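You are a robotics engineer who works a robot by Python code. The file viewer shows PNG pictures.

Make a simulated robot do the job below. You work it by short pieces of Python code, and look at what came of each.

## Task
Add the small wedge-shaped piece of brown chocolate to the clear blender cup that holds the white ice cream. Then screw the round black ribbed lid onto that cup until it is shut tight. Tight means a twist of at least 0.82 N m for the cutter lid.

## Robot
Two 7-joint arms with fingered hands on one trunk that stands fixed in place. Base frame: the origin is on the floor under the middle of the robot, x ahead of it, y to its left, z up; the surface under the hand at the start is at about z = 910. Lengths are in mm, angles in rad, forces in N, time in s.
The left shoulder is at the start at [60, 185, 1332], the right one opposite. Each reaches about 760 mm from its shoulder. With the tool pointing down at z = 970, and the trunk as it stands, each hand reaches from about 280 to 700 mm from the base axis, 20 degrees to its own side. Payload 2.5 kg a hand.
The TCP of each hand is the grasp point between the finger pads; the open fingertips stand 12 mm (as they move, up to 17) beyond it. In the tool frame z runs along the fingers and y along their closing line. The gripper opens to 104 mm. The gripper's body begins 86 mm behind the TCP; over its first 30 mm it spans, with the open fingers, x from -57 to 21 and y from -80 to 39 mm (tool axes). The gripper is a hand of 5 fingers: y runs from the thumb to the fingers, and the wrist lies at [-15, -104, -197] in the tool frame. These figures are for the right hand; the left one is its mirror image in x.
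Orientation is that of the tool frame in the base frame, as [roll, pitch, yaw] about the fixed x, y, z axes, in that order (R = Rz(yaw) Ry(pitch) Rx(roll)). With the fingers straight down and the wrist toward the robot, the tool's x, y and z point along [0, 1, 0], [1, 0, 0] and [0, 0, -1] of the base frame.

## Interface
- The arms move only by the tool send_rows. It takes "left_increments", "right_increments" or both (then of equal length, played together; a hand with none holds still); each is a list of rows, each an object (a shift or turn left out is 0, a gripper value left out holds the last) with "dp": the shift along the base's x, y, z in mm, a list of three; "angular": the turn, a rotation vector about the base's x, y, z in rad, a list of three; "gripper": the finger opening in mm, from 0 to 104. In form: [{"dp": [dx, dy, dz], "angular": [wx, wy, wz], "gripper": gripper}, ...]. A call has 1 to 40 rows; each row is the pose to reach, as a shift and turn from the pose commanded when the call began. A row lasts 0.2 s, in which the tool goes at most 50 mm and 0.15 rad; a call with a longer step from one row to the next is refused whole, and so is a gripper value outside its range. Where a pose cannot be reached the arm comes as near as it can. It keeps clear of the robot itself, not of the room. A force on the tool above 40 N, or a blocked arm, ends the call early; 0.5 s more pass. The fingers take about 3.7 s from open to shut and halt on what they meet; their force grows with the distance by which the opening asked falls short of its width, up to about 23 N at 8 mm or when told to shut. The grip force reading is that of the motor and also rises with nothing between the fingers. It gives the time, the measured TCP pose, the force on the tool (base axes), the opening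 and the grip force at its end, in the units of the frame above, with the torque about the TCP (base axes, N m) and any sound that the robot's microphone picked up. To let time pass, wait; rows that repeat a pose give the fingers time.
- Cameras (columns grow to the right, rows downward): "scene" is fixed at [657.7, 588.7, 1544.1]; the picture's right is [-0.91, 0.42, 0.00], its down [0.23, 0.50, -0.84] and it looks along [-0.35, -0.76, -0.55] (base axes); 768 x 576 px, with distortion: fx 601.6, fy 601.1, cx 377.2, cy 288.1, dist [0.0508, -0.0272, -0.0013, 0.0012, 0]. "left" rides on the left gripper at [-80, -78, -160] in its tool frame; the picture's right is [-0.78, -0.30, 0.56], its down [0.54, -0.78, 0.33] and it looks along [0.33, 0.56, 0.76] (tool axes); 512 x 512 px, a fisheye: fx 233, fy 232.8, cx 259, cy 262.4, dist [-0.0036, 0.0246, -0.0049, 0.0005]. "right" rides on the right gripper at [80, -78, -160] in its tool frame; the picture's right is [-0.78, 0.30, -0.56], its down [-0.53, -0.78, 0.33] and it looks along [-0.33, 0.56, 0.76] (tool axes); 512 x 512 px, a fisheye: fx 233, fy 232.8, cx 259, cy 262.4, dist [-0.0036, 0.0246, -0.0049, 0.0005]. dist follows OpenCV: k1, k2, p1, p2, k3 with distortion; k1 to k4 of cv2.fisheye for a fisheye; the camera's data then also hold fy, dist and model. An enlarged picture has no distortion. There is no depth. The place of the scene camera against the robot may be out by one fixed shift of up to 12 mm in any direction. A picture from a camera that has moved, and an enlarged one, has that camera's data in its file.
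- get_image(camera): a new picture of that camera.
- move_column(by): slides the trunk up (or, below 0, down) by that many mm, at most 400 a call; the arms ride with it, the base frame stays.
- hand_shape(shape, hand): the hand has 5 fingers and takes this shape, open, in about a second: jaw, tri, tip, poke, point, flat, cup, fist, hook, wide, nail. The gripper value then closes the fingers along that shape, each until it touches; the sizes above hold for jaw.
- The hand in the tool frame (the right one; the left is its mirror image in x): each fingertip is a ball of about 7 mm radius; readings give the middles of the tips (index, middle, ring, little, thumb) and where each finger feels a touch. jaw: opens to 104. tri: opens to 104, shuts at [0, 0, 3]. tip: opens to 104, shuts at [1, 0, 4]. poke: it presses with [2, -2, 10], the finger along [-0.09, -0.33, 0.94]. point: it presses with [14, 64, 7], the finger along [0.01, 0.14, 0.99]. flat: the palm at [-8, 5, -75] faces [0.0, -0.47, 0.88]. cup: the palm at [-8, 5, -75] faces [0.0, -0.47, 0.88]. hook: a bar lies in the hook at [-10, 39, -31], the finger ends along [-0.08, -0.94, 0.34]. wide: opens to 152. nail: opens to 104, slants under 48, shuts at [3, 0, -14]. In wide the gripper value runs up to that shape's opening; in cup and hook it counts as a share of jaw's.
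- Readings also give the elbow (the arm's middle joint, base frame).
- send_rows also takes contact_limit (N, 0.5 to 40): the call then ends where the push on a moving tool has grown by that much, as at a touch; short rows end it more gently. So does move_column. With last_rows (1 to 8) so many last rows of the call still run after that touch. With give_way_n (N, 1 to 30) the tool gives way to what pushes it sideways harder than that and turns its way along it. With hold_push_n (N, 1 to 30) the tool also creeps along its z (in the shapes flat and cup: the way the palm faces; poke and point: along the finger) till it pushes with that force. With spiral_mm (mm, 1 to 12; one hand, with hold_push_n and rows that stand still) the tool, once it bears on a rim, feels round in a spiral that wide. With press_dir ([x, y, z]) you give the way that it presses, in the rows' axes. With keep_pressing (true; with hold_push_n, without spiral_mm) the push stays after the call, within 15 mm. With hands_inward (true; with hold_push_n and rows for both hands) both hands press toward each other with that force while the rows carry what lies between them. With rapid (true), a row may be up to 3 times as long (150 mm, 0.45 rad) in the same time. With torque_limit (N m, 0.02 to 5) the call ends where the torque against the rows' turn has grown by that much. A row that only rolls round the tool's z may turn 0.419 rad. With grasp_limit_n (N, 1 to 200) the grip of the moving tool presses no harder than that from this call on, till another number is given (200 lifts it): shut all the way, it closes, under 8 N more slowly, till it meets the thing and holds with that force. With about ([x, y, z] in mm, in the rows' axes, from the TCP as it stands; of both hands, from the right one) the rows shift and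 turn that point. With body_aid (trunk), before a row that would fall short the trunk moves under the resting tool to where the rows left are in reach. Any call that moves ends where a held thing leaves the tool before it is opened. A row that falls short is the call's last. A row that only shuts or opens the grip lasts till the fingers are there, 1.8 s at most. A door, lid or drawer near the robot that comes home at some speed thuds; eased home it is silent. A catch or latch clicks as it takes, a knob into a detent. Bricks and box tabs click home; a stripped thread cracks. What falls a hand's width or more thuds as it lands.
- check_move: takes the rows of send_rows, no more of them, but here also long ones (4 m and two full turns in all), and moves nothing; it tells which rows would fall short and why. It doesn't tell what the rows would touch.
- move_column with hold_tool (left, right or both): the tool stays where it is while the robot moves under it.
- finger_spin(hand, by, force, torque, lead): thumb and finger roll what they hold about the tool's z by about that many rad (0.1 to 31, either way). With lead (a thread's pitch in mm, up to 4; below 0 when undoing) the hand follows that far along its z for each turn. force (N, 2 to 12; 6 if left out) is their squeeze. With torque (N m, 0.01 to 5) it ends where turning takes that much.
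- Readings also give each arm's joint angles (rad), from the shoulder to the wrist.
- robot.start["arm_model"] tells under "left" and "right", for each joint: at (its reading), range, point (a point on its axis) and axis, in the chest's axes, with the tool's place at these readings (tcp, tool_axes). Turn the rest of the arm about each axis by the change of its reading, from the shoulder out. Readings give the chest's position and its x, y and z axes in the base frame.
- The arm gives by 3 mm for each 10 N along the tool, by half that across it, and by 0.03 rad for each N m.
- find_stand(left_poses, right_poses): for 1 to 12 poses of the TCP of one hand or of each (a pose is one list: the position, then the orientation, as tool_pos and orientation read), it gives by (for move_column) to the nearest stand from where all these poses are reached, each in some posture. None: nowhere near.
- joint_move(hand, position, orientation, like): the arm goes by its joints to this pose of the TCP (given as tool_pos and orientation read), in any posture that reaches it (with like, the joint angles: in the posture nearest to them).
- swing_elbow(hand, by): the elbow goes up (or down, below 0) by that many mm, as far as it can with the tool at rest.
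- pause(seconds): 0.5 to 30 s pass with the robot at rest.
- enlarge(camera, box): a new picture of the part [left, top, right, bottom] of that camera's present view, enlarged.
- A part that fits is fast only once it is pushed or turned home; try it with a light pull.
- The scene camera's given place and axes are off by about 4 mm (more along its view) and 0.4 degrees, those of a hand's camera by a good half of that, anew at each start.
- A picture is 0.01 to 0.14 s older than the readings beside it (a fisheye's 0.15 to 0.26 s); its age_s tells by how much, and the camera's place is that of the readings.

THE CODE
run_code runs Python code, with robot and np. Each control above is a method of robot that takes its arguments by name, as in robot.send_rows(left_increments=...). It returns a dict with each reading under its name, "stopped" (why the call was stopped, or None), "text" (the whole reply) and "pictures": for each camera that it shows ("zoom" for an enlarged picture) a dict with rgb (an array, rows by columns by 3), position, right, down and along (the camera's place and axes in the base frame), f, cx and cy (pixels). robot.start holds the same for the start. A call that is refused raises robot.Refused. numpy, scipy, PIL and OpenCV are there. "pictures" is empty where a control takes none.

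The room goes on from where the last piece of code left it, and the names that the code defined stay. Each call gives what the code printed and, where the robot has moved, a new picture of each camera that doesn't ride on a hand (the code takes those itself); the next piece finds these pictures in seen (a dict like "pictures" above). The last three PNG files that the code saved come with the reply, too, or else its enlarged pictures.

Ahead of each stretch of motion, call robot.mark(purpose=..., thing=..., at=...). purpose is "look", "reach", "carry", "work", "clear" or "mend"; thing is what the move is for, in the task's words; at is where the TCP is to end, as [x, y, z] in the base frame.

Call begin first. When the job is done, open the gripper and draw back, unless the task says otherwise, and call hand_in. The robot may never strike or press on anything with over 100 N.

Request:
begin()

```text
The code runs in /workdir/runs/start0.
clock: 0.0
left_tool_pos: [509.3, 208.7, 1348.8]
left_orientation: [-3.141, 0.0, 1.569]
left_contact_force: [0.1, -1.1, -0.9]
left_ft_torque: [-0.02, -0.01, -0.01]
left_finger_gap: 103.8
left_grasp_force: 0.1
left_shape: jaw
left_fingertips: [[-6.1, 58.4, 2.8], [11.2, 58.2, 4.2], [27.7, 59.9, 0.0], [42.6, 56.5, -18.4], [0.1, -59.0, 1.6]]
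left_joint angles: [1.669, 0.731, -0.873, 1.545, 1.148, -1.847, 0.613]
left_elbow: [265.1, 352.8, 1365.3]
right_tool_pos: [476.6, -236.0, 1309.5]
right_orientation: [-3.141, 0.0, 1.571]
right_contact_force: [0.7, 0.5, 0.1]
right_ft_torque: [0.04, -0.02, 0.02]
right_finger_gap: 103.8
right_grasp_force: 0.1
right_shape: jaw
right_fingertips: [[6.7, 58.3, 3.0], [-11.3, 58.8, 4.0], [-27.6, 60.1, 0.0], [-42.4, 56.6, -20.1], [-0.4, -59.2, 1.8]]
right_joint angles: [1.511, 0.92, -0.803, 1.785, -1.939, 1.812, -2.482]
right_elbow: [234.7, -389.6, 1336.7]
trunk travel left (down, up): [-727.0, 213.0]
chest position: [-0.1, 0.5, 1330.8]
chest axes: [[1.0, -0.0002, 0.0], [0.0002, 1.0, 0.0], [0.0, 0.0, 1.0]]
at 0 s; pictures: scene
```

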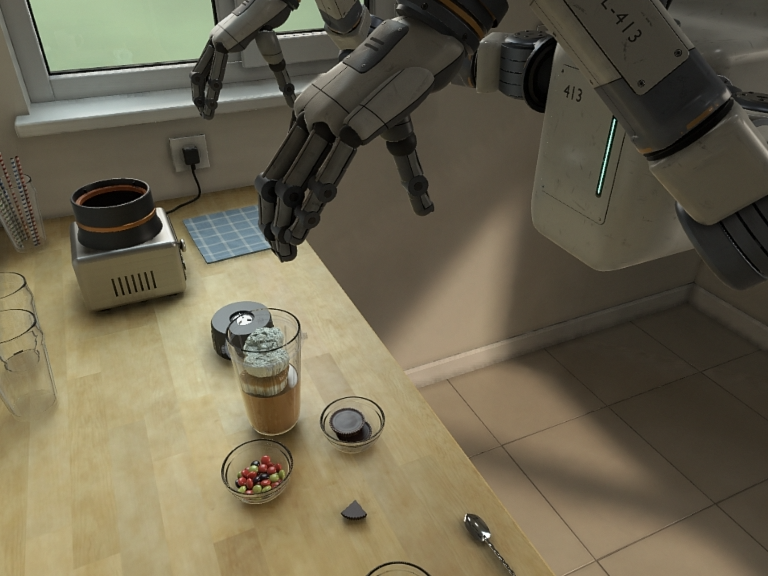

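```python
from PIL import Image
import json
print(robot.start.keys())
print(robot.start['arm_model'])
def save(p,name):
    Image.fromarray(p['rgb']).save(name)
sc=robot.start['pictures']['scene']
print({k:v for k,v in sc.items() if k!='rgb'})
r=robot.get_image(camera='left'); L0=r['pictures']['left']; save(L0,'l0.png')
print({k:v for k,v in L0.items() if k!='rgb'})
r=robot.get_image(camera='right'); R0=r['pictures']['right']; save(R0,'r0.png')
r=robot.enlarge(camera='scene',box=[190,280,410,540]); Z0=r['pictures']['zoom']; save(Z0,'z0.png')
print({k:v for k,v in Z0.items() if k!='rgb'}, Z0['rgb'].shape)
```

```text
dict_keys(['stopped', 'text', 'clock', 'left_tool_pos', 'left_orientation', 'left_contact_force', 'left_ft_torque', 'left_finger_gap', 'left_grasp_force', 'left_shape', 'left_fingertips', 'left_joint angles', 'left_elbow', 'right_tool_pos', 'right_orientation', 'right_contact_force', 'right_ft_torque', 'right_finger_gap', 'right_grasp_force', 'right_shape', 'right_fingertips', 'right_joint angles', 'right_elbow', 'trunk travel left (down, up)', 'chest position', 'chest axes', 'pictures', 'arm_model'])
{'left': {'at': [1.66766, 0.73059, -0.87301, 1.54514, 1.1479, -1.84569, 0.61279], 'range': [[-1.15192, 2.96706], [-0.40143, 2.56563], [-2.56563, 2.56563], [0.03491, 2.51327], [-2.86234, 2.86234], [-2.00713, 2.00713], [-3.00197, 3.00197]], 'point': [[60.0, 126.2, 0.0], [60.0, 185.0, 0.0], [120.0, 239.0, 5.8], [269.1, 353.8, 33.2], [322.4, 321.4, 91.8], [404.7, 223.5, 213.9], [437.8, 223.5, 170.0]], 'axis': [[0.0, -1.0, 0.0], [-0.0968, 0.0, 0.9953], [-0.7413, -0.6673, -0.0721], [0.501, -0.4786, -0.7211], [-0.4657, 0.5533, -0.6907], [-0.4597, -0.8181, -0.3455], [-0.6014, 0.0005, 0.799]], 'slides': [False, False, False, False, False, False, False], 'tcp': [509.1, 208.4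, 16.6], 'tool_axes': [[0.0003, 1.0, -0.0005], [1.0, -0.0003, -0.0005], [-0.0005, -0.0005, -1.0]]}, 'right': {'at': [1.51215, 0.92014, -0.80338, 1.78547, -1.93871, 1.81148, -2.48151], 'range': [[-1.15192, 2.96706], [-0.40143, 2.56563], [-2.56563, 2.56563], [0.03491, 2.51327], [-2.86234, 2.86234], [-2.00713, 2.00713], [-3.00197, 3.00197]], 'point': [[60.0, -126.2, 0.0], [60.0, -185.0, 0.0], [109.0, -249.5, -2.9], [235.5, -391.1, 3.6], [289.0, -355.3, 60.0], [372.0, -250.0, 175.2], [405.1, -250.0, 131.3]], 'axis': [[0.0, -1.0, 0.0], [-0.0586, 0.0, -0.9983], [0.6047, -0.7956, -0.0355], [-0.5093, -0.4206, 0.7508], [0.4694, 0.5955, 0.652], [-0.4899, 0.7899, -0.3688], [0.6015, 0.0002, -0.7988]], 'slides': [False, False, False, False, False, False, False], 'tcp': [476.4, -234.9, -22.0], 'tool_axes': [[-0.0001, 1.0, 0.0001], [1.0, 0.0001, -0.0003], [-0.0003, 0.0001, -1.0]]}}
{'position': array([ 657.7,  588.7, 1544.1]), 'right': array([-0.908,  0.419,  0.   ]), 'down': array([ 0.2285,  0.4951, -0.8383]), 'along': array([-0.3513, -0.7611, -0.5453]), 'f': 601.6, 'cx': 377.2, 'cy': 288.1, 'fy': 601.1, 'dist': array([ 0.0508, -0.0272, -0.0013,  0.0012,  0.    ]), 'model': 'radial', 'age_s': 0.029}
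{'position': array([ 431.1,  128.8, 1509.2]), 'right': array([-0.2963, -0.7765, -0.5561]), 'down': array([-0.7766,  0.5348, -0.333 ]), 'along': array([ 0.556 ,  0.3333, -0.7614]), 'f': 233.0, 'cx': 259.0, 'cy': 262.4, 'fy': 232.8, 'dist': array([-0.0036,  0.0246, -0.0049,  0.0005]), 'model': 'fisheye', 'age_s': 0.257}
{'position': array([ 657.7,  588.7, 1544.1]), 'right': array([-0.908,  0.419,  0.   ]), 'down': array([ 0.2285,  0.4951, -0.8383]), 'along': array([-0.3513, -0.7611, -0.5453]), 'f': 1340.4, 'cx': 555.2, 'cy': 17.9, 'age_s': 0.029} (576, 768, 3)
at 0 s; pictures: l0.png, r0.png, z0.png
```

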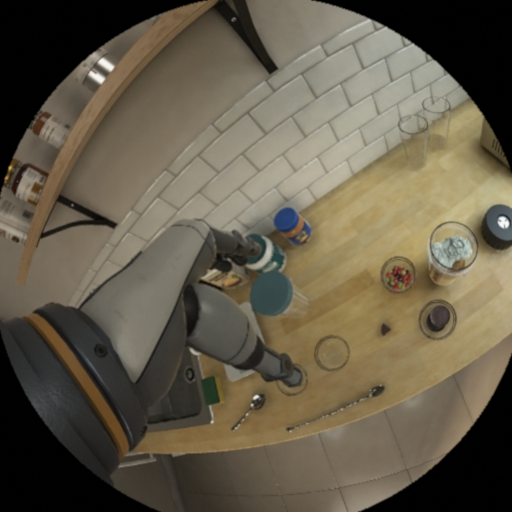

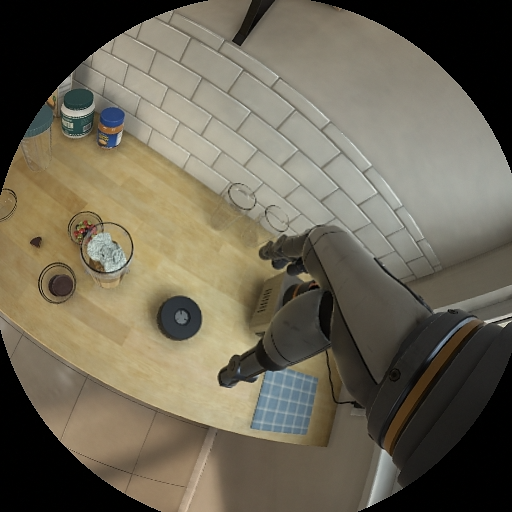

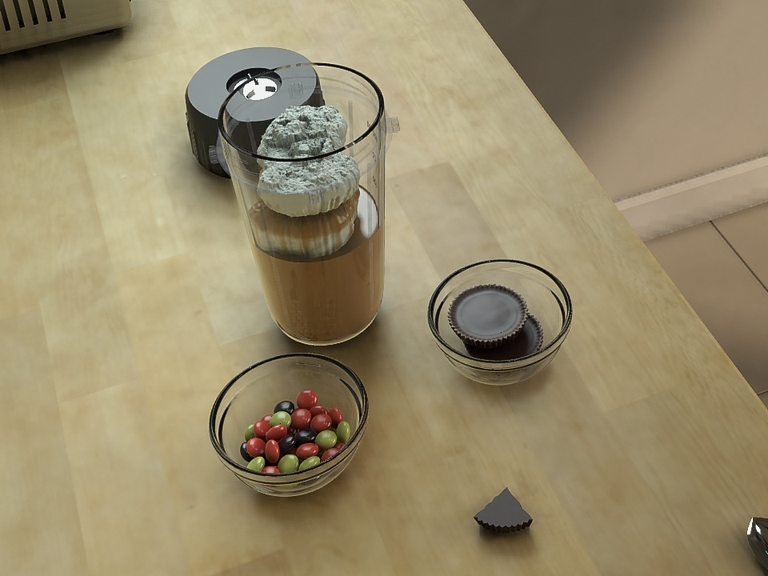

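```python
def enl(cam,box,name):
    p=robot.enlarge(camera=cam,box=box)['pictures']['zoom']; save(p,name); return p
Zw=enl('scene',[314,480,394,540],'zw.png')
Zl=enl('scene',[195,285,325,382],'zl.png')
Zc=enl('scene',[170,295,370,445],'zc.png')
```

```text
at 0 s; pictures: zw.png, zl.png, zc.png
```

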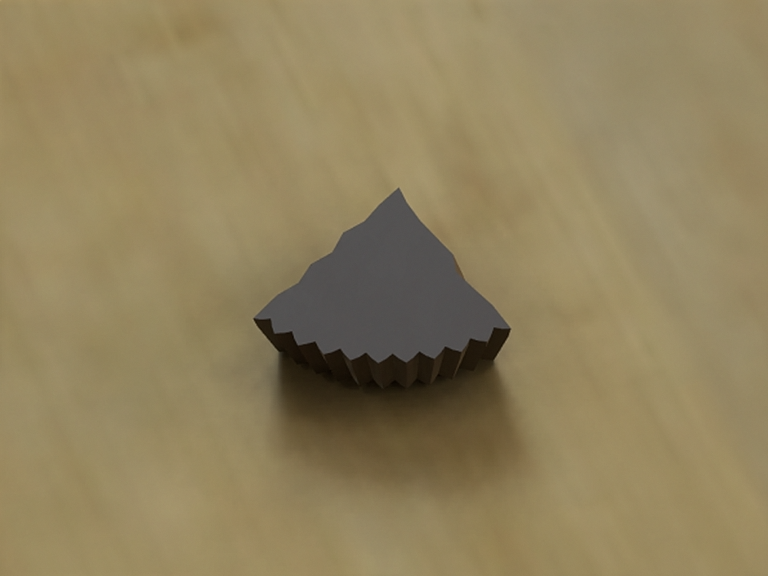

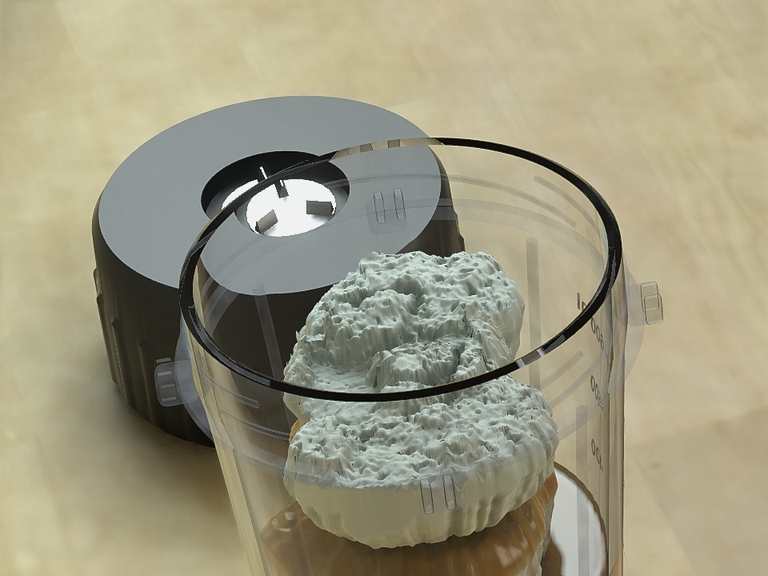

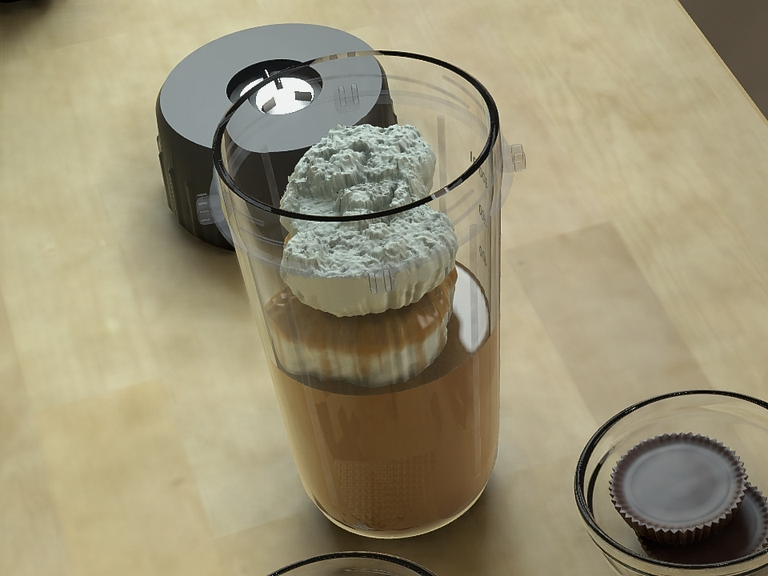

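```python
Rl=enl('right',[140,278,220,358],'rl.png')
Rc=enl('right',[62,210,152,300],'rc.png')
Rw=enl('right',[12,217,62,267],'rw.png')
print(Rl['rgb'].shape)
```

```text
(512, 512, 3)
at 0 s; pictures: rl.png, rc.png, rw.png
```

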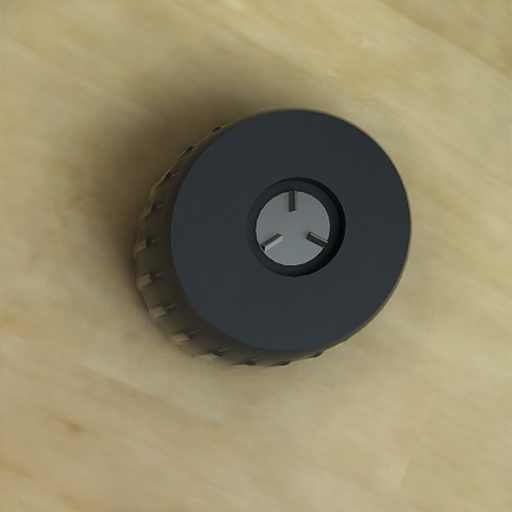

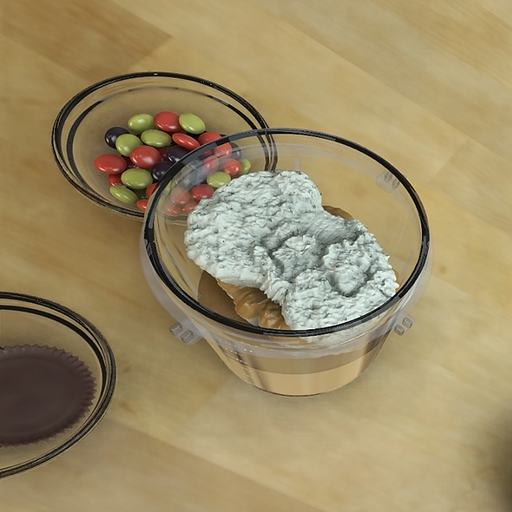

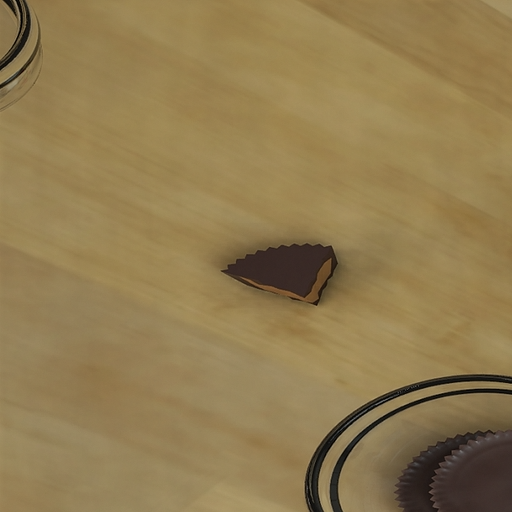

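```python
Ll=enl('left',[462,197,512,257],'ll.png')
Lc=enl('left',[408,210,498,300],'lc.png')
Lw=enl('left',[360,305,410,355],'lw.png')
```

```text
at 0 s; pictures: ll.png, lc.png, lw.png
```

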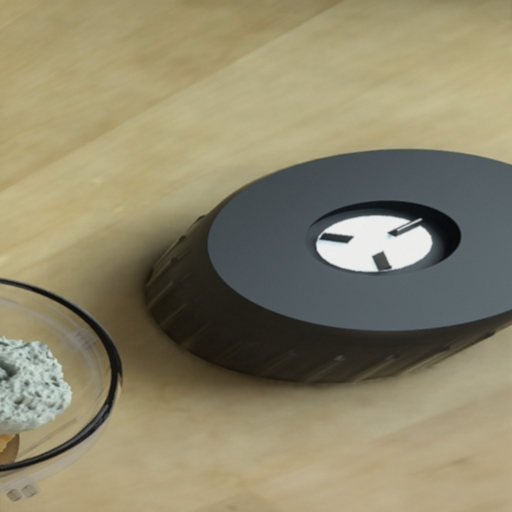

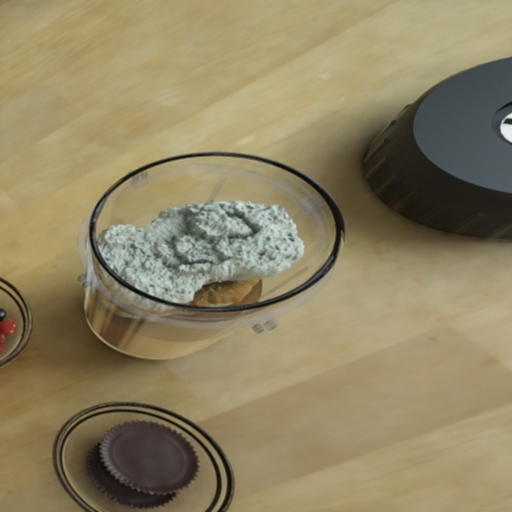

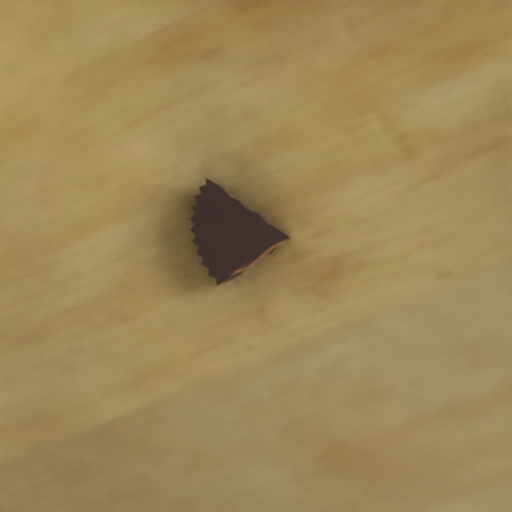

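```python
import cv2
from scipy.optimize import least_squares
from scipy.spatial.transform import Rotation as Rot
np.set_printoptions(precision=2,suppress=True)
for p in (Rl,Rc,Lw): print({k:v for k,v in p.items() if k!='rgb'})
def camR(p): return np.array([p['right'],p['down'],p['along']])
def ray(p,u,v):
    fy=p.get('fy',p['f']); K=np.array([[p['f'],0,p['cx']],[0,fy,p['cy']],[0,0,1.]])
    pt=np.array([[[u,v]]],float)
    if p.get('model')=='fisheye': x,y=cv2.fisheye.undistortPoints(pt,K,np.array(p['dist']))[0,0]
    elif p.get('model')=='radial': x,y=cv2.undistortPoints(pt,K,np.array(p['dist']))[0,0]
    else: x,y=(u-p['cx'])/p['f'],(v-p['cy'])/fy
    d=camR(p).T@np.array([x,y,1.]); return np.array(p['position'],float),d/np.linalg.norm(d)
def proj(p,X):
    X=np.atleast_2d(np.array(X,float)); c=(X-p['position'])@camR(p).T
    fy=p.get('fy',p['f']); K=np.array([[p['f'],0,p['cx']],[0,fy,p['cy']],[0,0,1.]])
    if p.get('model')=='fisheye': return cv2.fisheye.projectPoints(c.reshape(-1,1,3),np.zeros(3),np.zeros(3),K,np.array(p['dist']))[0].reshape(-1,2)
    if p.get('model')=='radial': return cv2.projectPoints(c,np.zeros(3),np.zeros(3),K,np.array(p['dist']))[0].reshape(-1,2)
    return np.c_[p['f']*c[:,0]/c[:,2]+p['cx'],fy*c[:,1]/c[:,2]+p['cy']]
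def tri(obs):
    A=np.zeros((3,3));b=np.zeros(3);rs=[ray(*o) for o in obs]
    for o,d in rs:
        M=np.eye(3)-np.outer(d,d);A+=M;b+=M@o
    X=np.linalg.solve(A,b)
    return X,[round(float(np.linalg.norm(np.cross(X-o,d))),1) for o,d in rs]
def onz(p,u,v,z):
    o,d=ray(p,u,v); return o+d*(z-o[2])/d[2]
print('apex',tri([(Zw,399,188),(Rw,305,297),(Lw,290,238)]))
print('c +x',tri([(Zw,254,319),(Rw,331,246),(Lw,207,178)]))
print('c -x',tri([(Zw,510,328),(Rw,221,271),(Lw,217,285)]))
print('hands only', tri([(Rw,305,297),(Lw,290,238)]),tri([(Rw,331,246),(Lw,207,178)]),tri([(Rw,221,271),(Lw,217,285)]))
def fitcirc(obs,x0):
    def res(x):
        out=[]
        for p,pts in obs:
            for u,v in pts:
                q=onz(p,u,v,x[2]); out.append(np.hypot(q[0]-x[0],q[1]-x[1])-x[3])
        return out
    s=least_squares(res,x0); return s.x,np.std(s.fun)
rimS=(Zl,[(180,300),(200,235),(270,176),(440,138),(560,165),(622,250),(590,320),(500,375),(380,401),(260,385),(200,345)])
rimR=(Rc,[(143,232),(170,168),(280,128),(380,157),(430,240),(400,300),(290,337),(190,305)])
rimL=(Lc,[(90,230),(120,178),(210,152),(300,177),(344,230),(310,286),(220,311),(130,288)])
lidS=(Zl,[(98,215),(130,155),(200,114),(300,96),(400,117),(440,180),(400,250),(270,294),(150,279)])
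lidR=(Rl,[(171,230),(200,155),(295,110),(380,150),(410,228),(375,315),(290,350),(205,315)])
lidL=(Ll,[(208,243),(250,183),(400,149),(500,159),(250,301),(380,331),(500,315)])
for nm,o in [('rim all',[rimS,rimR,rimL]),('rim hands',[rimR,rimL]),('rim SR',[rimS,rimR])]: print(nm,fitcirc(o,[470,-60,1050,45]))
for nm,o in [('lid all',[lidS,lidR,lidL]),('lid hands',[lidR,lidL]),('lid SR',[lidS,lidR])]: print(nm,fitcirc(o,[470,-250,960,45]))
```

```text
{'position': array([ 399. , -154.8, 1469.9]), 'right': array([ 0.3 , -0.78,  0.56]), 'down': array([-0.78, -0.53, -0.33]), 'along': array([ 0.55, -0.33, -0.76]), 'f': 1196.8, 'cx': 714.1, 'cy': -71.9, 'age_s': 0.215}
{'position': array([ 399. , -154.8, 1469.9]), 'right': array([ 0.3 , -0.78,  0.56]), 'down': array([-0.78, -0.53, -0.33]), 'along': array([ 0.55, -0.33, -0.76]), 'f': 795.2, 'cx': 905.1, 'cy': 290.8, 'age_s': 0.215}
{'position': array([ 431.1,  128.8, 1509.2]), 'right': array([-0.3 , -0.78, -0.56]), 'down': array([-0.78,  0.53, -0.33]), 'along': array([ 0.56,  0.33, -0.76]), 'f': 1524.2, 'cx': -714.0, 'cy': -271.2, 'age_s': 0.257}
apex (array([479.93, 132.8 , 914.05]), [3.1, 2.7, 3.8])
c +x (array([504.51, 143.47, 914.36]), [3.2, 2.6, 3.9])
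c -x (array([475.58, 158.73, 914.57]), [2.9, 2.5, 3.6])
hands only (array([479.61, 128.93, 925.61]), [0.8, 0.8]) (array([503.73, 139.34, 926.11]), [0.4, 0.4]) (array([475.37, 154.59, 925.57]), [0.5, 0.5])
rim all (array([ 531.01,  -53.05, 1067.17,   48.95]), np.float64(3.700459831535917))
rim hands (array([ 529.76,  -54.19, 1080.14,   47.65]), np.float64(0.5570621814585643))
rim SR (array([ 530.45,  -49.82, 1067.68,   48.52]), np.float64(2.1886542479063813))
lid all (array([ 524.99, -255.91,  951.76,   48.56]), np.float64(4.621854424183179))
lid hands (array([ 521.89, -248.75,  974.45,   47.18]), np.float64(0.7558214814414285))
lid SR (array([ 524.01, -251.77,  952.46,   48.28]), np.float64(2.3602493901778216))
at 0 s; pictures: none, as the robot has not moved
```

```python
Zb=enl('scene',[210,430,310,505],'zb.png')
Lb=enl('left',[374,250,424,300],'lb.png')
Rb=enl('right',[62,205,112,255],'rb.png')
```

```text
at 0 s; pictures: zb.png, lb.png, rb.png
```

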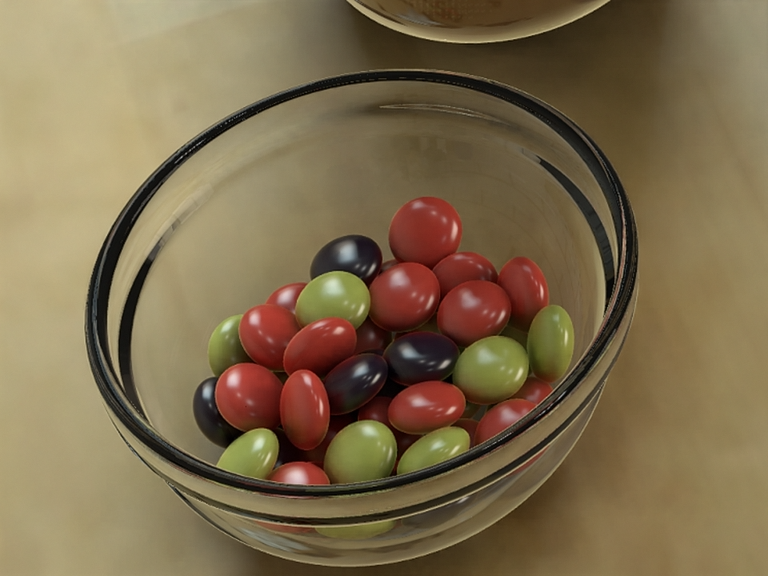

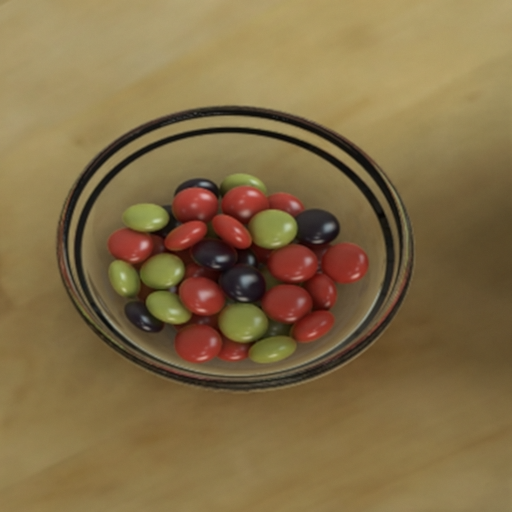

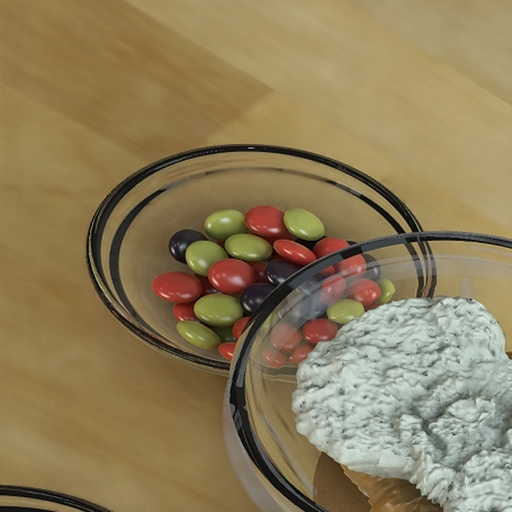

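```python
def topview(p,z,x0=250,x1=950,y0=-650,y1=550,s=1.0):
    xs=np.arange(x1,x0,-1/s); ys=np.arange(y1,y0,-1/s)
    Y,X=np.meshgrid(ys,xs)
    uv=proj(p,np.c_[X.ravel(),Y.ravel(),np.full(X.size,z)]).reshape(X.shape+(2,)).astype(np.float32)
    return cv2.remap(p['rgb'],uv[...,0],uv[...,1],cv2.INTER_CUBIC)
for nm,p in (('tl',L0),('tr',R0),('ts',sc)):
    im=topview(p,910).copy()
    for x in range(300,950,100): cv2.line(im,(0,950-x),(1200,950-x),(0,0,255),1); cv2.putText(im,str(x),(2,948-x),0,0.45,(255,255,255),1)
    for y in range(-600,550,100): cv2.line(im,(550-y,0),(550-y,700),(0,0,255),1); cv2.putText(im,str(y),(552-y,695),0,0.45,(255,255,255),1)
    Image.fromarray(im).save(nm+'.png')
```

```text
at 0 s; pictures: tl.png, tr.png, ts.png
```

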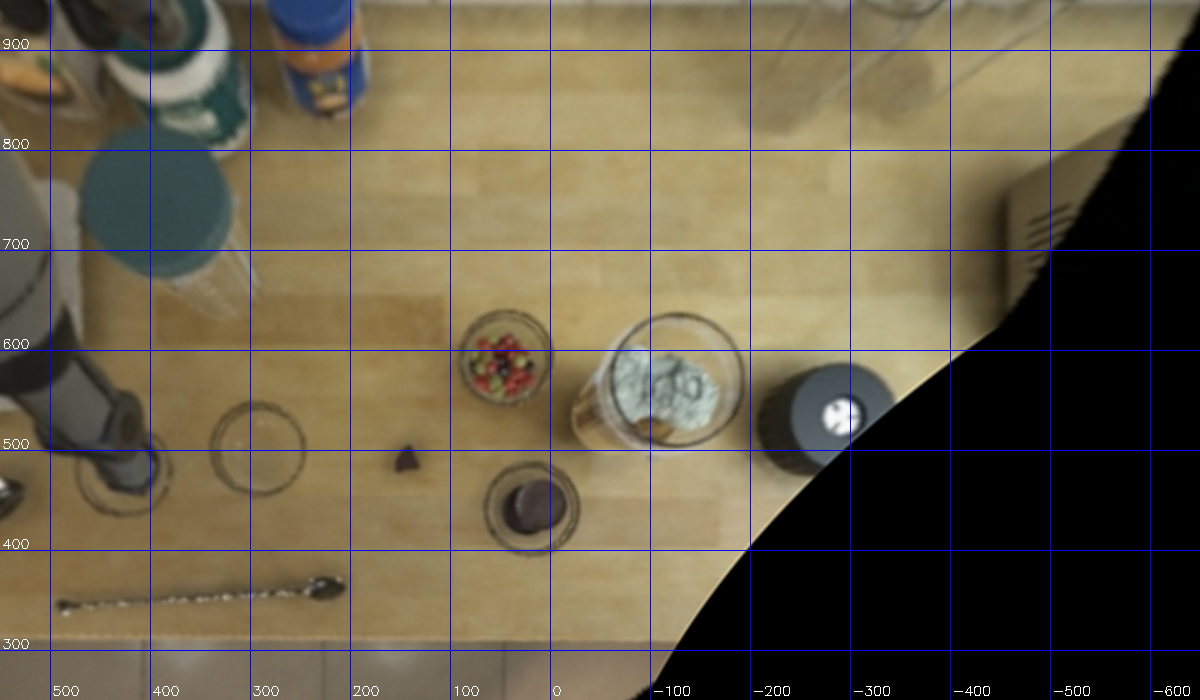

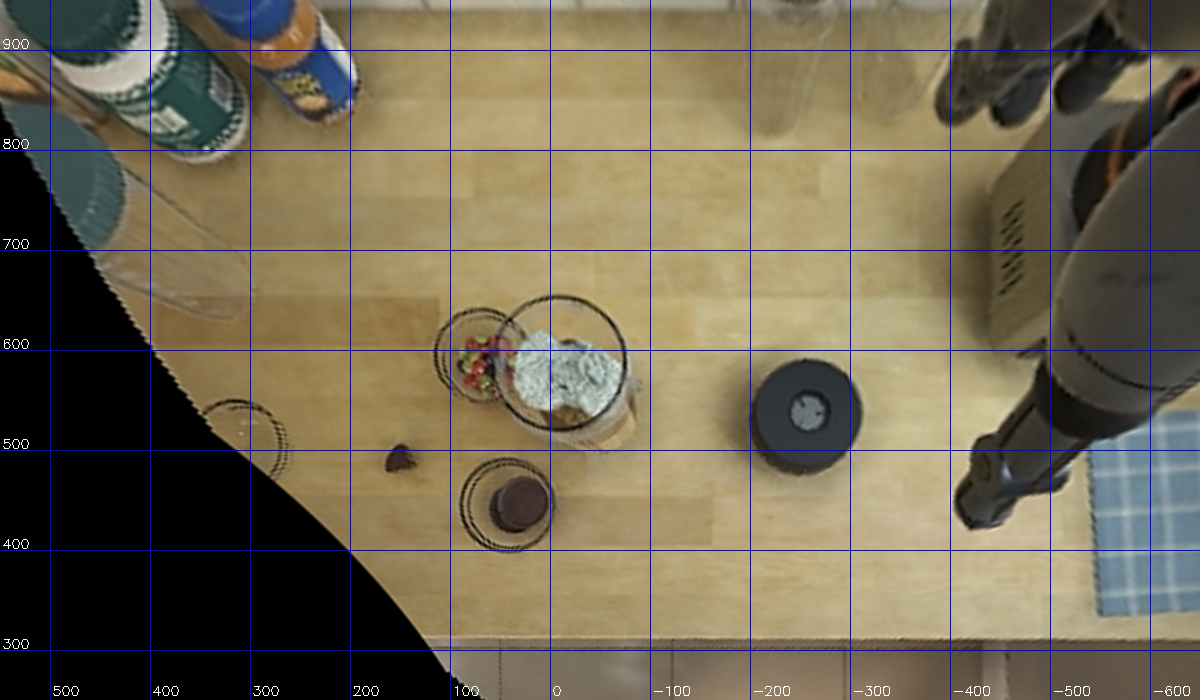

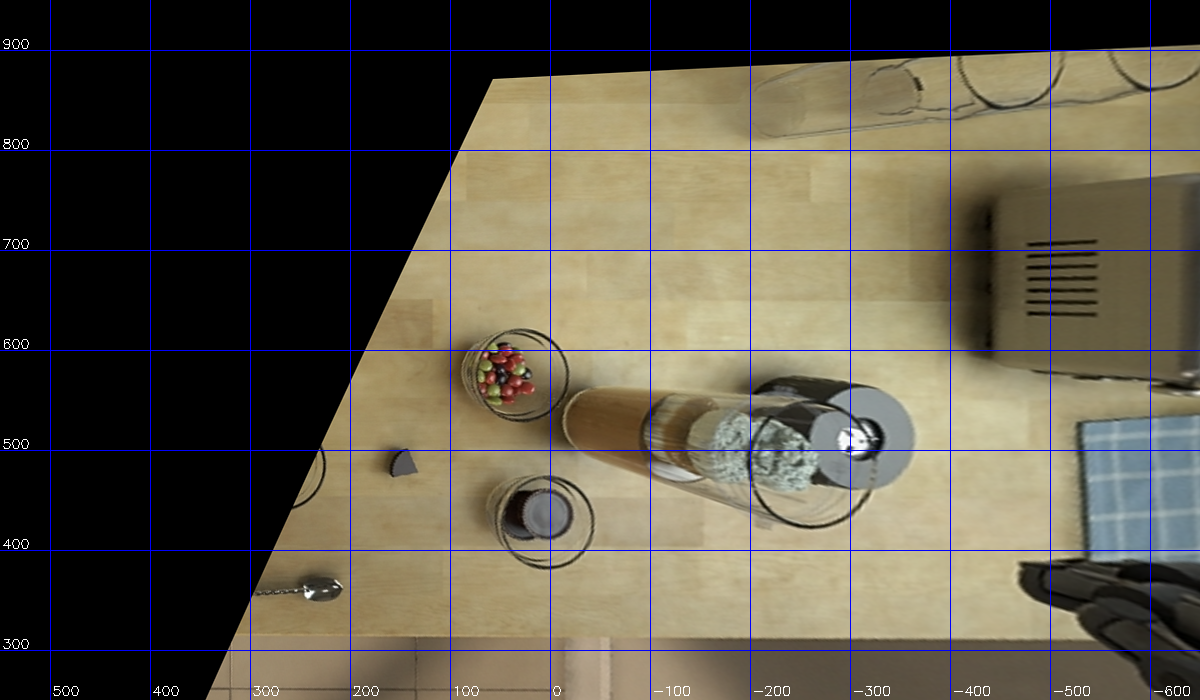

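```python
from scipy.ndimage import map_coordinates, gaussian_filter
for p in (sc,Z0,Zw,Zl,Zc,Zb): p['cam']='scene'
for p in (L0,Ll,Lc,Lw,Lb): p['cam']='left'
for p in (R0,Rl,Rc,Rw,Rb): p['cam']='right'
def enl(cam,box,name=None):
    p=robot.enlarge(camera=cam,box=[int(round(b)) for b in box])['pictures']['zoom']; p['cam']=cam
    if name: save(p,name)
    return p
def img(cam,name=None):
    p=robot.get_image(camera=cam)['pictures'][cam]; p['cam']=cam
    if name: save(p,name)
    return p
CORR={c:np.zeros(6) for c in ('scene','left','right')}
def cor(p,C=None):
    c=(C or CORR)[p['cam']]; R=camR(p); q=dict(p)
    q['position']=p['position']+R.T@c[:3]
    R2=Rot.from_rotvec(c[3:]).as_matrix()@R
    q['right'],q['down'],q['along']=R2
    return q
PTS={'apex':[(Zw,399,188),(Rw,305,297),(Lw,290,238)],
'wa':[(Zw,254,319),(Rw,331,246),(Lw,207,178)],
'wb':[(Zw,510,328),(Rw,221,271),(Lw,217,285)],
'c1':[(Zb,426,231),(Lb,346,262)],'c2':[(Zb,333,299),(Lb,273,229)],
'c3':[(Zb,491,369),(Lb,243,323),(Rb,219,309)],'c4':[(Zb,427,407),(Lb,202,296),(Rb,232,276)],
'c5':[(Zb,305,409),(Lb,186,236),(Rb,295,252)],'c6':[(Zb,550,343),(Lb,272,349),(Rb,198,334)]}
bowl1=[(Zb,[(86,310),(120,210),(250,105),(400,68),(560,112),(638,250),(560,400),(330,497),(150,450)]),
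(Lb,[(58,245),(100,153),(235,105),(360,153),(412,250),(360,345),(240,386),(110,343)]),
(Rb,[(86,245),(120,183),(250,144),(370,177),(120,322)])]
CIRC={'rim':([rimS,rimR,rimL],[530,-53,1075,47]),'lid':([lidS,lidR,lidL],[522,-249,968,47]),'bowl1':(bowl1,[580,50,950,43])}
ZP={}
def BA(PTS,CIRC,ZP={},verbose=True):
    cams=['scene','left','right']; pn=list(PTS); cn=list(CIRC)
    x0=np.r_[np.concatenate([CORR[c] for c in cams]),np.concatenate([tri([(cor(p),u,v) for p,u,v in PTS[k]])[0] for k in pn]),np.concatenate([CIRC[k][1] for k in cn])]
    sig=np.r_[[7,7,9],[.007]*3,[2.2,2.2,3],[.004]*3,[2.2,2.2,3],[.004]*3]
    def res(x):
        C={c:x[6*i:6*i+6] for i,c in enumerate(cams)}; out=list(x[:18]/sig); cache={}
        def cc(p):
            if id(p) not in cache: cache[id(p)]=cor(p,C)
            return cache[id(p)]
        for i,k in enumerate(pn):
            X=x[18+3*i:21+3*i]
            for p,u,v in PTS[k]:
                q=cc(p); d=np.linalg.norm(X-q['position']); s=np.hypot(1.0,(0.15+0.0005*d)*p['f']/((X-q['position'])@q['along']))
                out+=list((proj(q,X)[0]-[u,v])/s)
            if k in ZP: out.append((X[2]-ZP[k][0])/ZP[k][1])
        o=18+3*len(pn)
        for i,k in enumerate(cn):
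            c=x[o+4*i:o+4*i+4]
            for p,pts in CIRC[k][0]:
                q=cc(p)
                for u,v in pts:
                    w=onz(q,u,v,c[2]); out.append((np.hypot(*(w[:2]-c[:2]))-c[3])/0.8)
        return np.array(out)
    s=least_squares(res,x0,x_scale=np.r_[sig,np.ones(len(x0)-18)],loss='soft_l1')
    sd=np.sqrt(np.diag(np.linalg.inv(s.jac.T@s.jac))); x=s.x
    for i,c in enumerate(cams):
        CORR[c]=x[6*i:6*i+6]; print(c,CORR[c][:3],np.degrees(CORR[c][3:]))
    out={}
    for i,k in enumerate(pn):
        out[k]=x[18+3*i:21+3*i]
        if verbose and not k.startswith('_'): print(k,out[k],sd[18+3*i:21+3*i])
    o=18+3*len(pn)
    for i,k in enumerate(cn):
        out[k]=x[o+4*i:o+4*i+4]; print(k,out[k],sd[o+4*i:o+4*i+4])
    print('rms',np.sqrt(np.mean(s.fun**2)),'max',np.abs(s.fun).max())
    return out
E=BA(PTS,CIRC,{'apex':(921,3)})
```

```text
scene [-3.54 -5.85 -2.14] [-0.14  0.09  0.1 ]
left [0.53 0.92 3.28] [-0.01  0.16 -0.05]
right [ 0.67 -0.15 -1.4 ] [-0.01 -0.06  0.  ]
apex [480.98 131.43 921.21] [2.5  2.37 2.77]
wa [505.31 142.12 921.44] [2.51 2.39 2.91]
wb [476.66 157.16 921.79] [2.5  2.41 2.91]
c1 [566.35  27.14 925.22] [2.56 2.34 3.06]
c2 [584.65  36.52 926.77] [2.58 2.35 3.04]
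c3 [564.32  59.65 924.28] [2.55 2.3  2.93]
c4 [576.44  64.21 926.05] [2.56 2.31 2.92]
c5 [594.93  56.95 926.91] [2.59 2.31 2.93]
c6 [553.63  58.1  923.86] [2.53 2.29 2.93]
rim [ 531.64  -52.8  1075.23   48.28] [2.33 2.06 2.42 0.31]
lid [ 525.03 -251.68  962.69   48.09] [2.55 2.72 3.16 0.34]
bowl1 [581.59  52.51 948.69  44.3 ] [2.54 2.29 2.79 0.33]
rms 0.49054314170419694 max 2.836977276955981
at 0 s; pictures: none, as the robot has not moved
```

```python
def circ(c,z,r,n=90):
    t=np.linspace(0,2*np.pi,n,endpoint=False); return np.c_[c[0]+r*np.cos(t),c[1]+r*np.sin(t),np.full(n,z)]
def overlay(p,items,name,gain=1.0,s=1.5):
    im=(255*(p['rgb']/255.)**(1/gain)).astype(np.uint8); im=cv2.resize(im,None,fx=s,fy=s,interpolation=cv2.INTER_CUBIC)
    cols=[(255,0,0),(0,255,0),(0,128,255),(255,255,0),(255,0,255),(0,255,255)]
    for i,P in enumerate(items):
        for u,v in proj(cor(p),P):
            if abs(u)<5000 and abs(v)<5000: cv2.circle(im,(int(round((u+.5)*s-.5)),int(round((v+.5)*s-.5))),1,cols[i%6],-1)
    Image.fromarray(im).save(name)
def sil(p,u,v,c):
    o,d=ray(cor(p),u,v); t=(np.array(c[:2])-o[:2])@d[:2]/(d[:2]@d[:2]); X=o+t*d
    return round(float(np.hypot(*(X[:2]-c[:2]))),1),round(float(X[2]),1)
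lid=E['lid']; rim=E['rim']
print('lid sil',[sil(Zl,u,v,lid) for u,v in [(92,232),(96,265),(94,272),(100,330),(107,370)]])
print('cup sil L',[sil(Zc,u,v,rim) for u,v in [(213,165),(235,260),(262,350),(285,430),(300,480)]])
print('cup sil R',[sil(Zc,u,v,rim) for u,v in [(500,130),(501,250),(501,350),(500,430),(495,465)]])
T=lambda obs: tri([(cor(p),u,v) for p,u,v in obs])
print('tab -x',T([(Zl,652,302),(Rc,183,334),(Lc,264,327)]))
print('tab +x',T([(Zl,165,382),(Rc,389,180),(Lc,139,177)]))
print('tab -y',T([(Zl,389,206),(Rc,404,326)]))
overlay(Zl,[circ(lid,lid[2],48),circ(lid,910,52),circ(lid,940,53),circ(rim,rim[2],48.3),circ(rim,1050,53)],'a.png',1.8)
overlay(Ll,[circ(lid,lid[2],48),circ(lid,910,52),circ(lid,940,53)],'b.png',1.8)
overlay(Rl,[circ(lid,lid[2],48),circ(lid,910,52),circ(lid,940,53)],'c.png',1.8)
```

```text
lid sil [(50.2, 960.6), (50.7, 949.4), (51.6, 947.2), (52.9, 927.0), (53.0, 912.7)]
cup sil L [(48.5, 1072.2), (46.6, 1030.1), (42.6, 987.2), (39.2, 946.9), (36.7, 920.6)]
cup sil R [(48.6, 1070.3), (45.3, 1017.0), (42.1, 969.6), (39.0, 929.6), (35.9, 911.7)]
tab -x (array([ 477.9 ,  -43.68, 1053.38]), [0.2, 0.2, 0.3])
tab +x (array([ 583.15,  -61.28, 1052.79]), [2.1, 1.7, 1.1])
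tab -y (array([ 522.36, -106.2 , 1052.89]), [0.3, 0.3])
at 0 s; pictures: a.png, b.png, c.png
```

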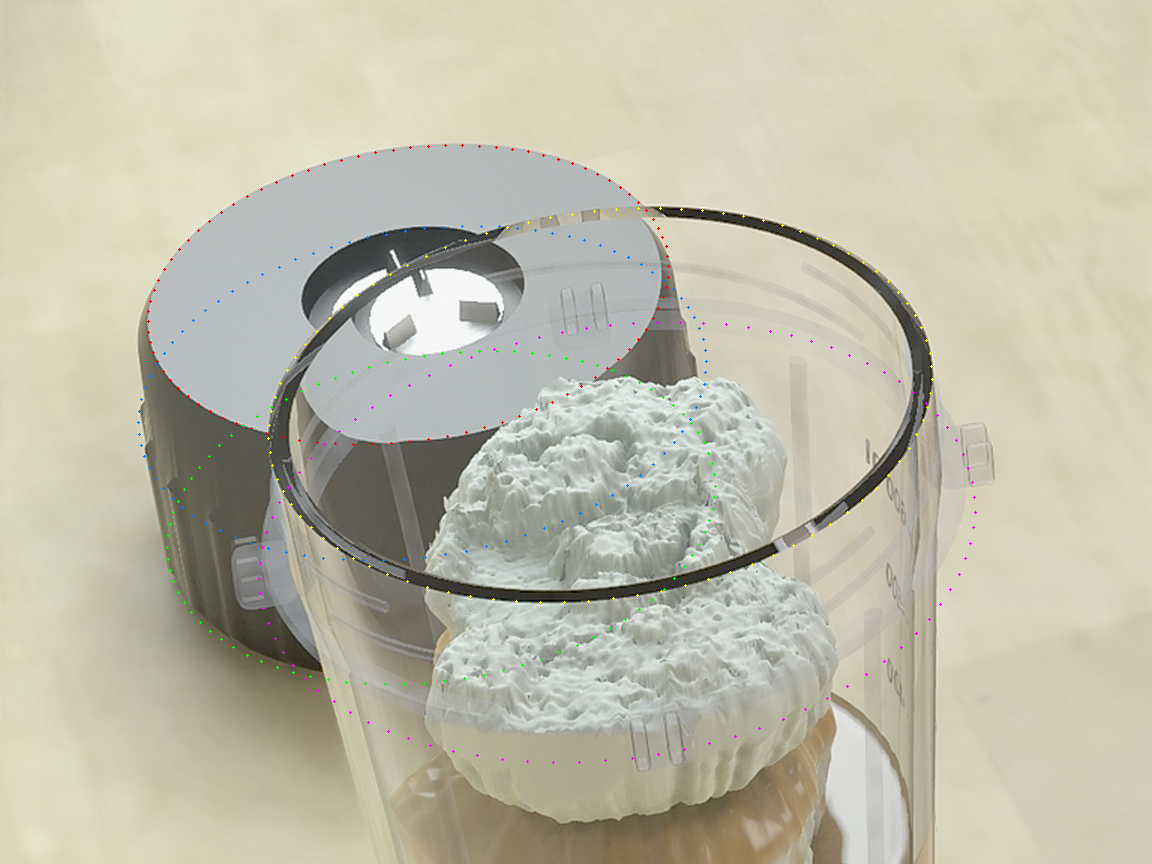

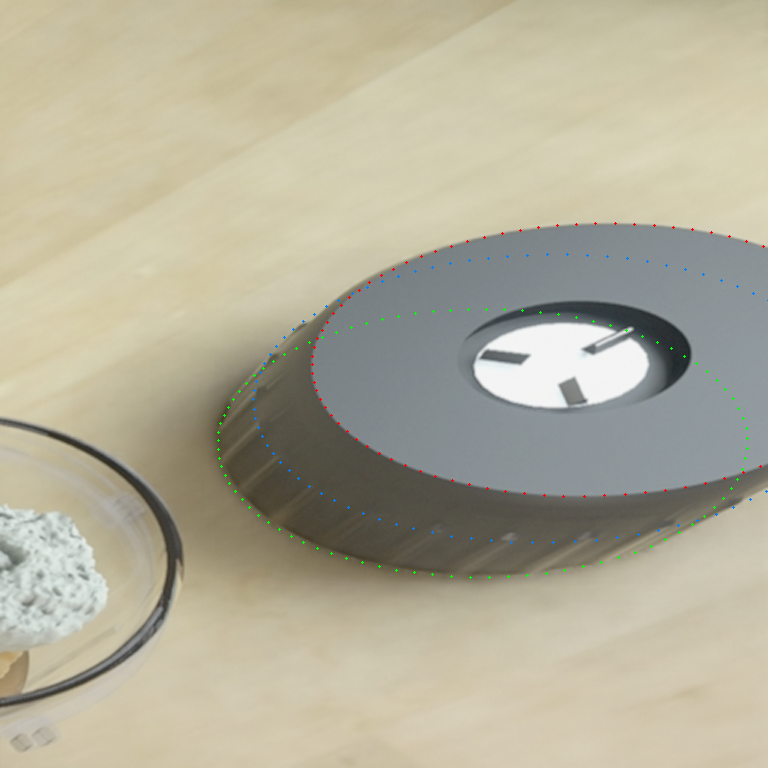

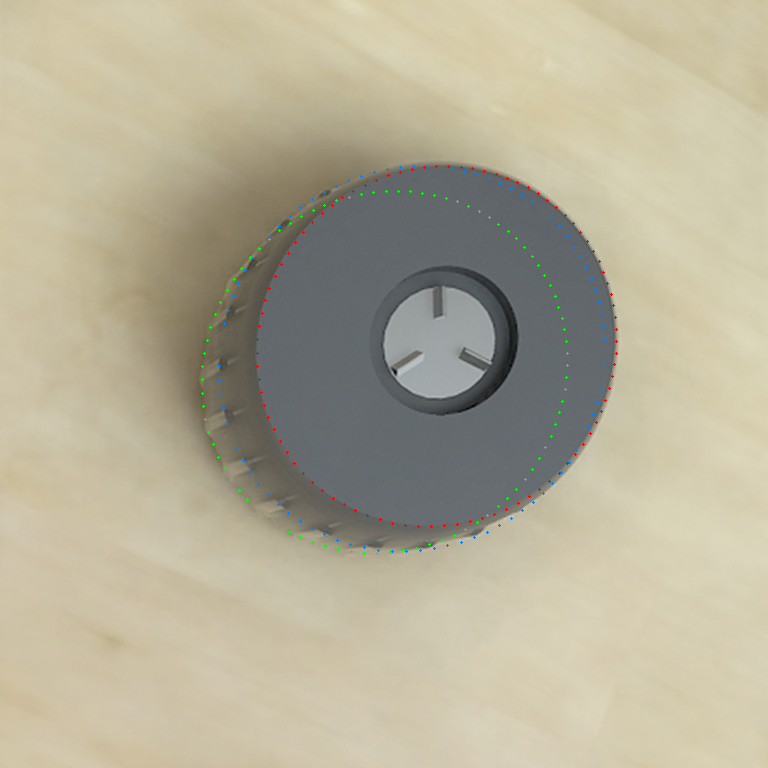

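```python
print(T([(Rc,187,240),(Lc,99,240)]),T([(Rc,397,280),(Lc,304,248)]))
best=[]
for z in range(1020,1070,2):
    v=[cv2.cvtColor(topview(cor(p),z,515,550,-78,-28,4),cv2.COLOR_RGB2GRAY).astype(float) for p in (Rc,Lc,Zl)]
    v=[gaussian_filter(a,2)-gaussian_filter(a,12) for a in v]
    print(z,[round(np.corrcoef(v[i].ravel(),v[j].ravel())[0,1],2) for i,j in ((0,1),(1,2),(0,2))])
Image.fromarray(np.hstack([topview(cor(p),1044,470,590,-113,7,4) for p in (Rc,Lc,Zl)])).save('a.png')
AM=robot.start['arm_model']
def fk(side,q,chest=(0,0,1331.)):
    m=AM[side]; R=np.eye(3); t=np.zeros(3); pts=[]
    for i in range(7):
        a=np.array(m['axis'][i]); p=np.array(m['point'][i]); pts.append(R@p+t)
        Ri=Rot.from_rotvec(a/np.linalg.norm(a)*(q[i]-m['at'][i])).as_matrix()
        t=R@(p-Ri@p)+t; R=R@Ri
    return R@np.array(m['tcp'])+t+chest, R@np.array(m['tool_axes']).T, np.array(pts)+chest
R_DOWN=np.array([[0,1,0],[1,0,0],[0,0,-1.]])
def Rz(d): return Rot.from_euler('z',d,degrees=True).as_matrix()
def eul(R): return list(Rot.from_matrix(R).as_euler('xyz'))
def rows_from(p0,R0_,poses):
    return [dict(dp=list(map(float,np.array(p)-p0)),angular=list(map(float,Rot.from_matrix(R@R0_.T).as_rotvec()))) for p,R in poses]
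pl=np.array(robot.start['left_tool_pos']); pr=np.array(robot.start['right_tool_pos'])
for yaw in (-119,-85,27,61):
    poses=[(pl+(np.array([488,144,990])-pl)*s,Rz(yaw*s)@R_DOWN) for s in np.linspace(0.1,1,10)]+[([488,144,918],Rz(yaw)@R_DOWN)]
    print(yaw,robot.check_move(left_increments=rows_from(pl,R_DOWN,poses))['text'])
```

```text
(array([ 534.85,  -18.77, 1055.83]), [22.6, 22.6]) (array([ 520.88,  -88.46, 1058.15]), [17.2, 17.2])
1020 [np.float64(-0.01), np.float64(-0.08), np.float64(-0.11)]
1022 [np.float64(-0.07), np.float64(-0.06), np.float64(0.08)]
1024 [np.float64(-0.08), np.float64(0.07), np.float64(-0.01)]
1026 [np.float64(-0.07), np.float64(0.09), np.float64(0.01)]
1028 [np.float64(-0.04), np.float64(-0.02), np.float64(-0.0)]
1030 [np.float64(-0.04), np.float64(-0.06), np.float64(-0.01)]
1032 [np.float64(-0.09), np.float64(0.03), np.float64(-0.06)]
1034 [np.float64(-0.06), np.float64(0.08), np.float64(0.02)]
1036 [np.float64(0.04), np.float64(-0.03), np.float64(0.0)]
1038 [np.float64(0.08), np.float64(-0.09), np.float64(-0.02)]
1040 [np.float64(-0.01), np.float64(0.03), np.float64(0.07)]
1042 [np.float64(-0.17), np.float64(0.15), np.float64(-0.05)]
1044 [np.float64(-0.16), np.float64(0.07), np.float64(0.01)]
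1046 [np.float64(0.13), np.float64(-0.05), np.float64(0.14)]
1048 [np.float64(0.53), np.float64(0.19), np.float64(0.01)]
1050 [np.float64(0.64), np.float64(0.42), np.float64(0.32)]
1052 [np.float64(0.36), np.float64(0.25), np.float64(0.05)]
1054 [np.float64(0.07), np.float64(-0.08), np.float64(0.03)]
1056 [np.float64(-0.07), np.float64(-0.05), np.float64(-0.01)]
1058 [np.float64(-0.09), np.float64(0.05), np.float64(0.06)]
1060 [np.float64(-0.03), np.float64(-0.03), np.float64(-0.03)]
1062 [np.float64(-0.01), np.float64(-0.02), np.float64(0.02)]
1064 [np.float64(-0.03), np.float64(0.14), np.float64(0.01)]
1066 [np.float64(-0.04), np.float64(0.06), np.float64(-0.05)]
1068 [np.float64(-0.02), np.float64(-0.01), np.float64(0.02)]
-119 left hand would fall short: row 11 (row 11: joint 4 at its end (1 is at the shoulder); short by 13.0 mm and 0.0 rad; the last pose is in reach with the trunk moved by -50.0 mm; with body_aid the robot looks for a place from which the rows are in reach)
left fingertips at the last pose, as now bent (base frame): [[454.0, 96.0, 915.0], [469.0, 87.0, 914.0], [483.0, 78.0, 918.0], [498.0, 73.0, 937.0], [516.0, 195.0, 916.0]]
-85 every row is in reach
left fingertips at the last pose, as now bent (base frame): [[487.0, 85.0, 915.0], [504.0, 86.0, 914.0], [521.0, 86.0, 918.0], [536.0, 91.0, 937.0], [483.0, 202.0, 916.0]]
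27 every row is in reach
left fingertips at the last pose, as now bent (base frame): [[542.0, 165.0, 915.0], [535.0, 180.0, 914.0], [529.0, 196.0, 918.0], [519.0, 208.0, 937.0], [435.0, 117.0, 916.0]]
61 every row is in reach
left fingertips at the last pose, as now bent (base frame): [[521.0, 192.0, 915.0], [507.0, 201.0, 914.0], [492.0, 210.0, 918.0], [478.0, 214.0, 937.0], [459.0, 92.0, 916.0]]
at 0 s; pictures: scene, a.png
```

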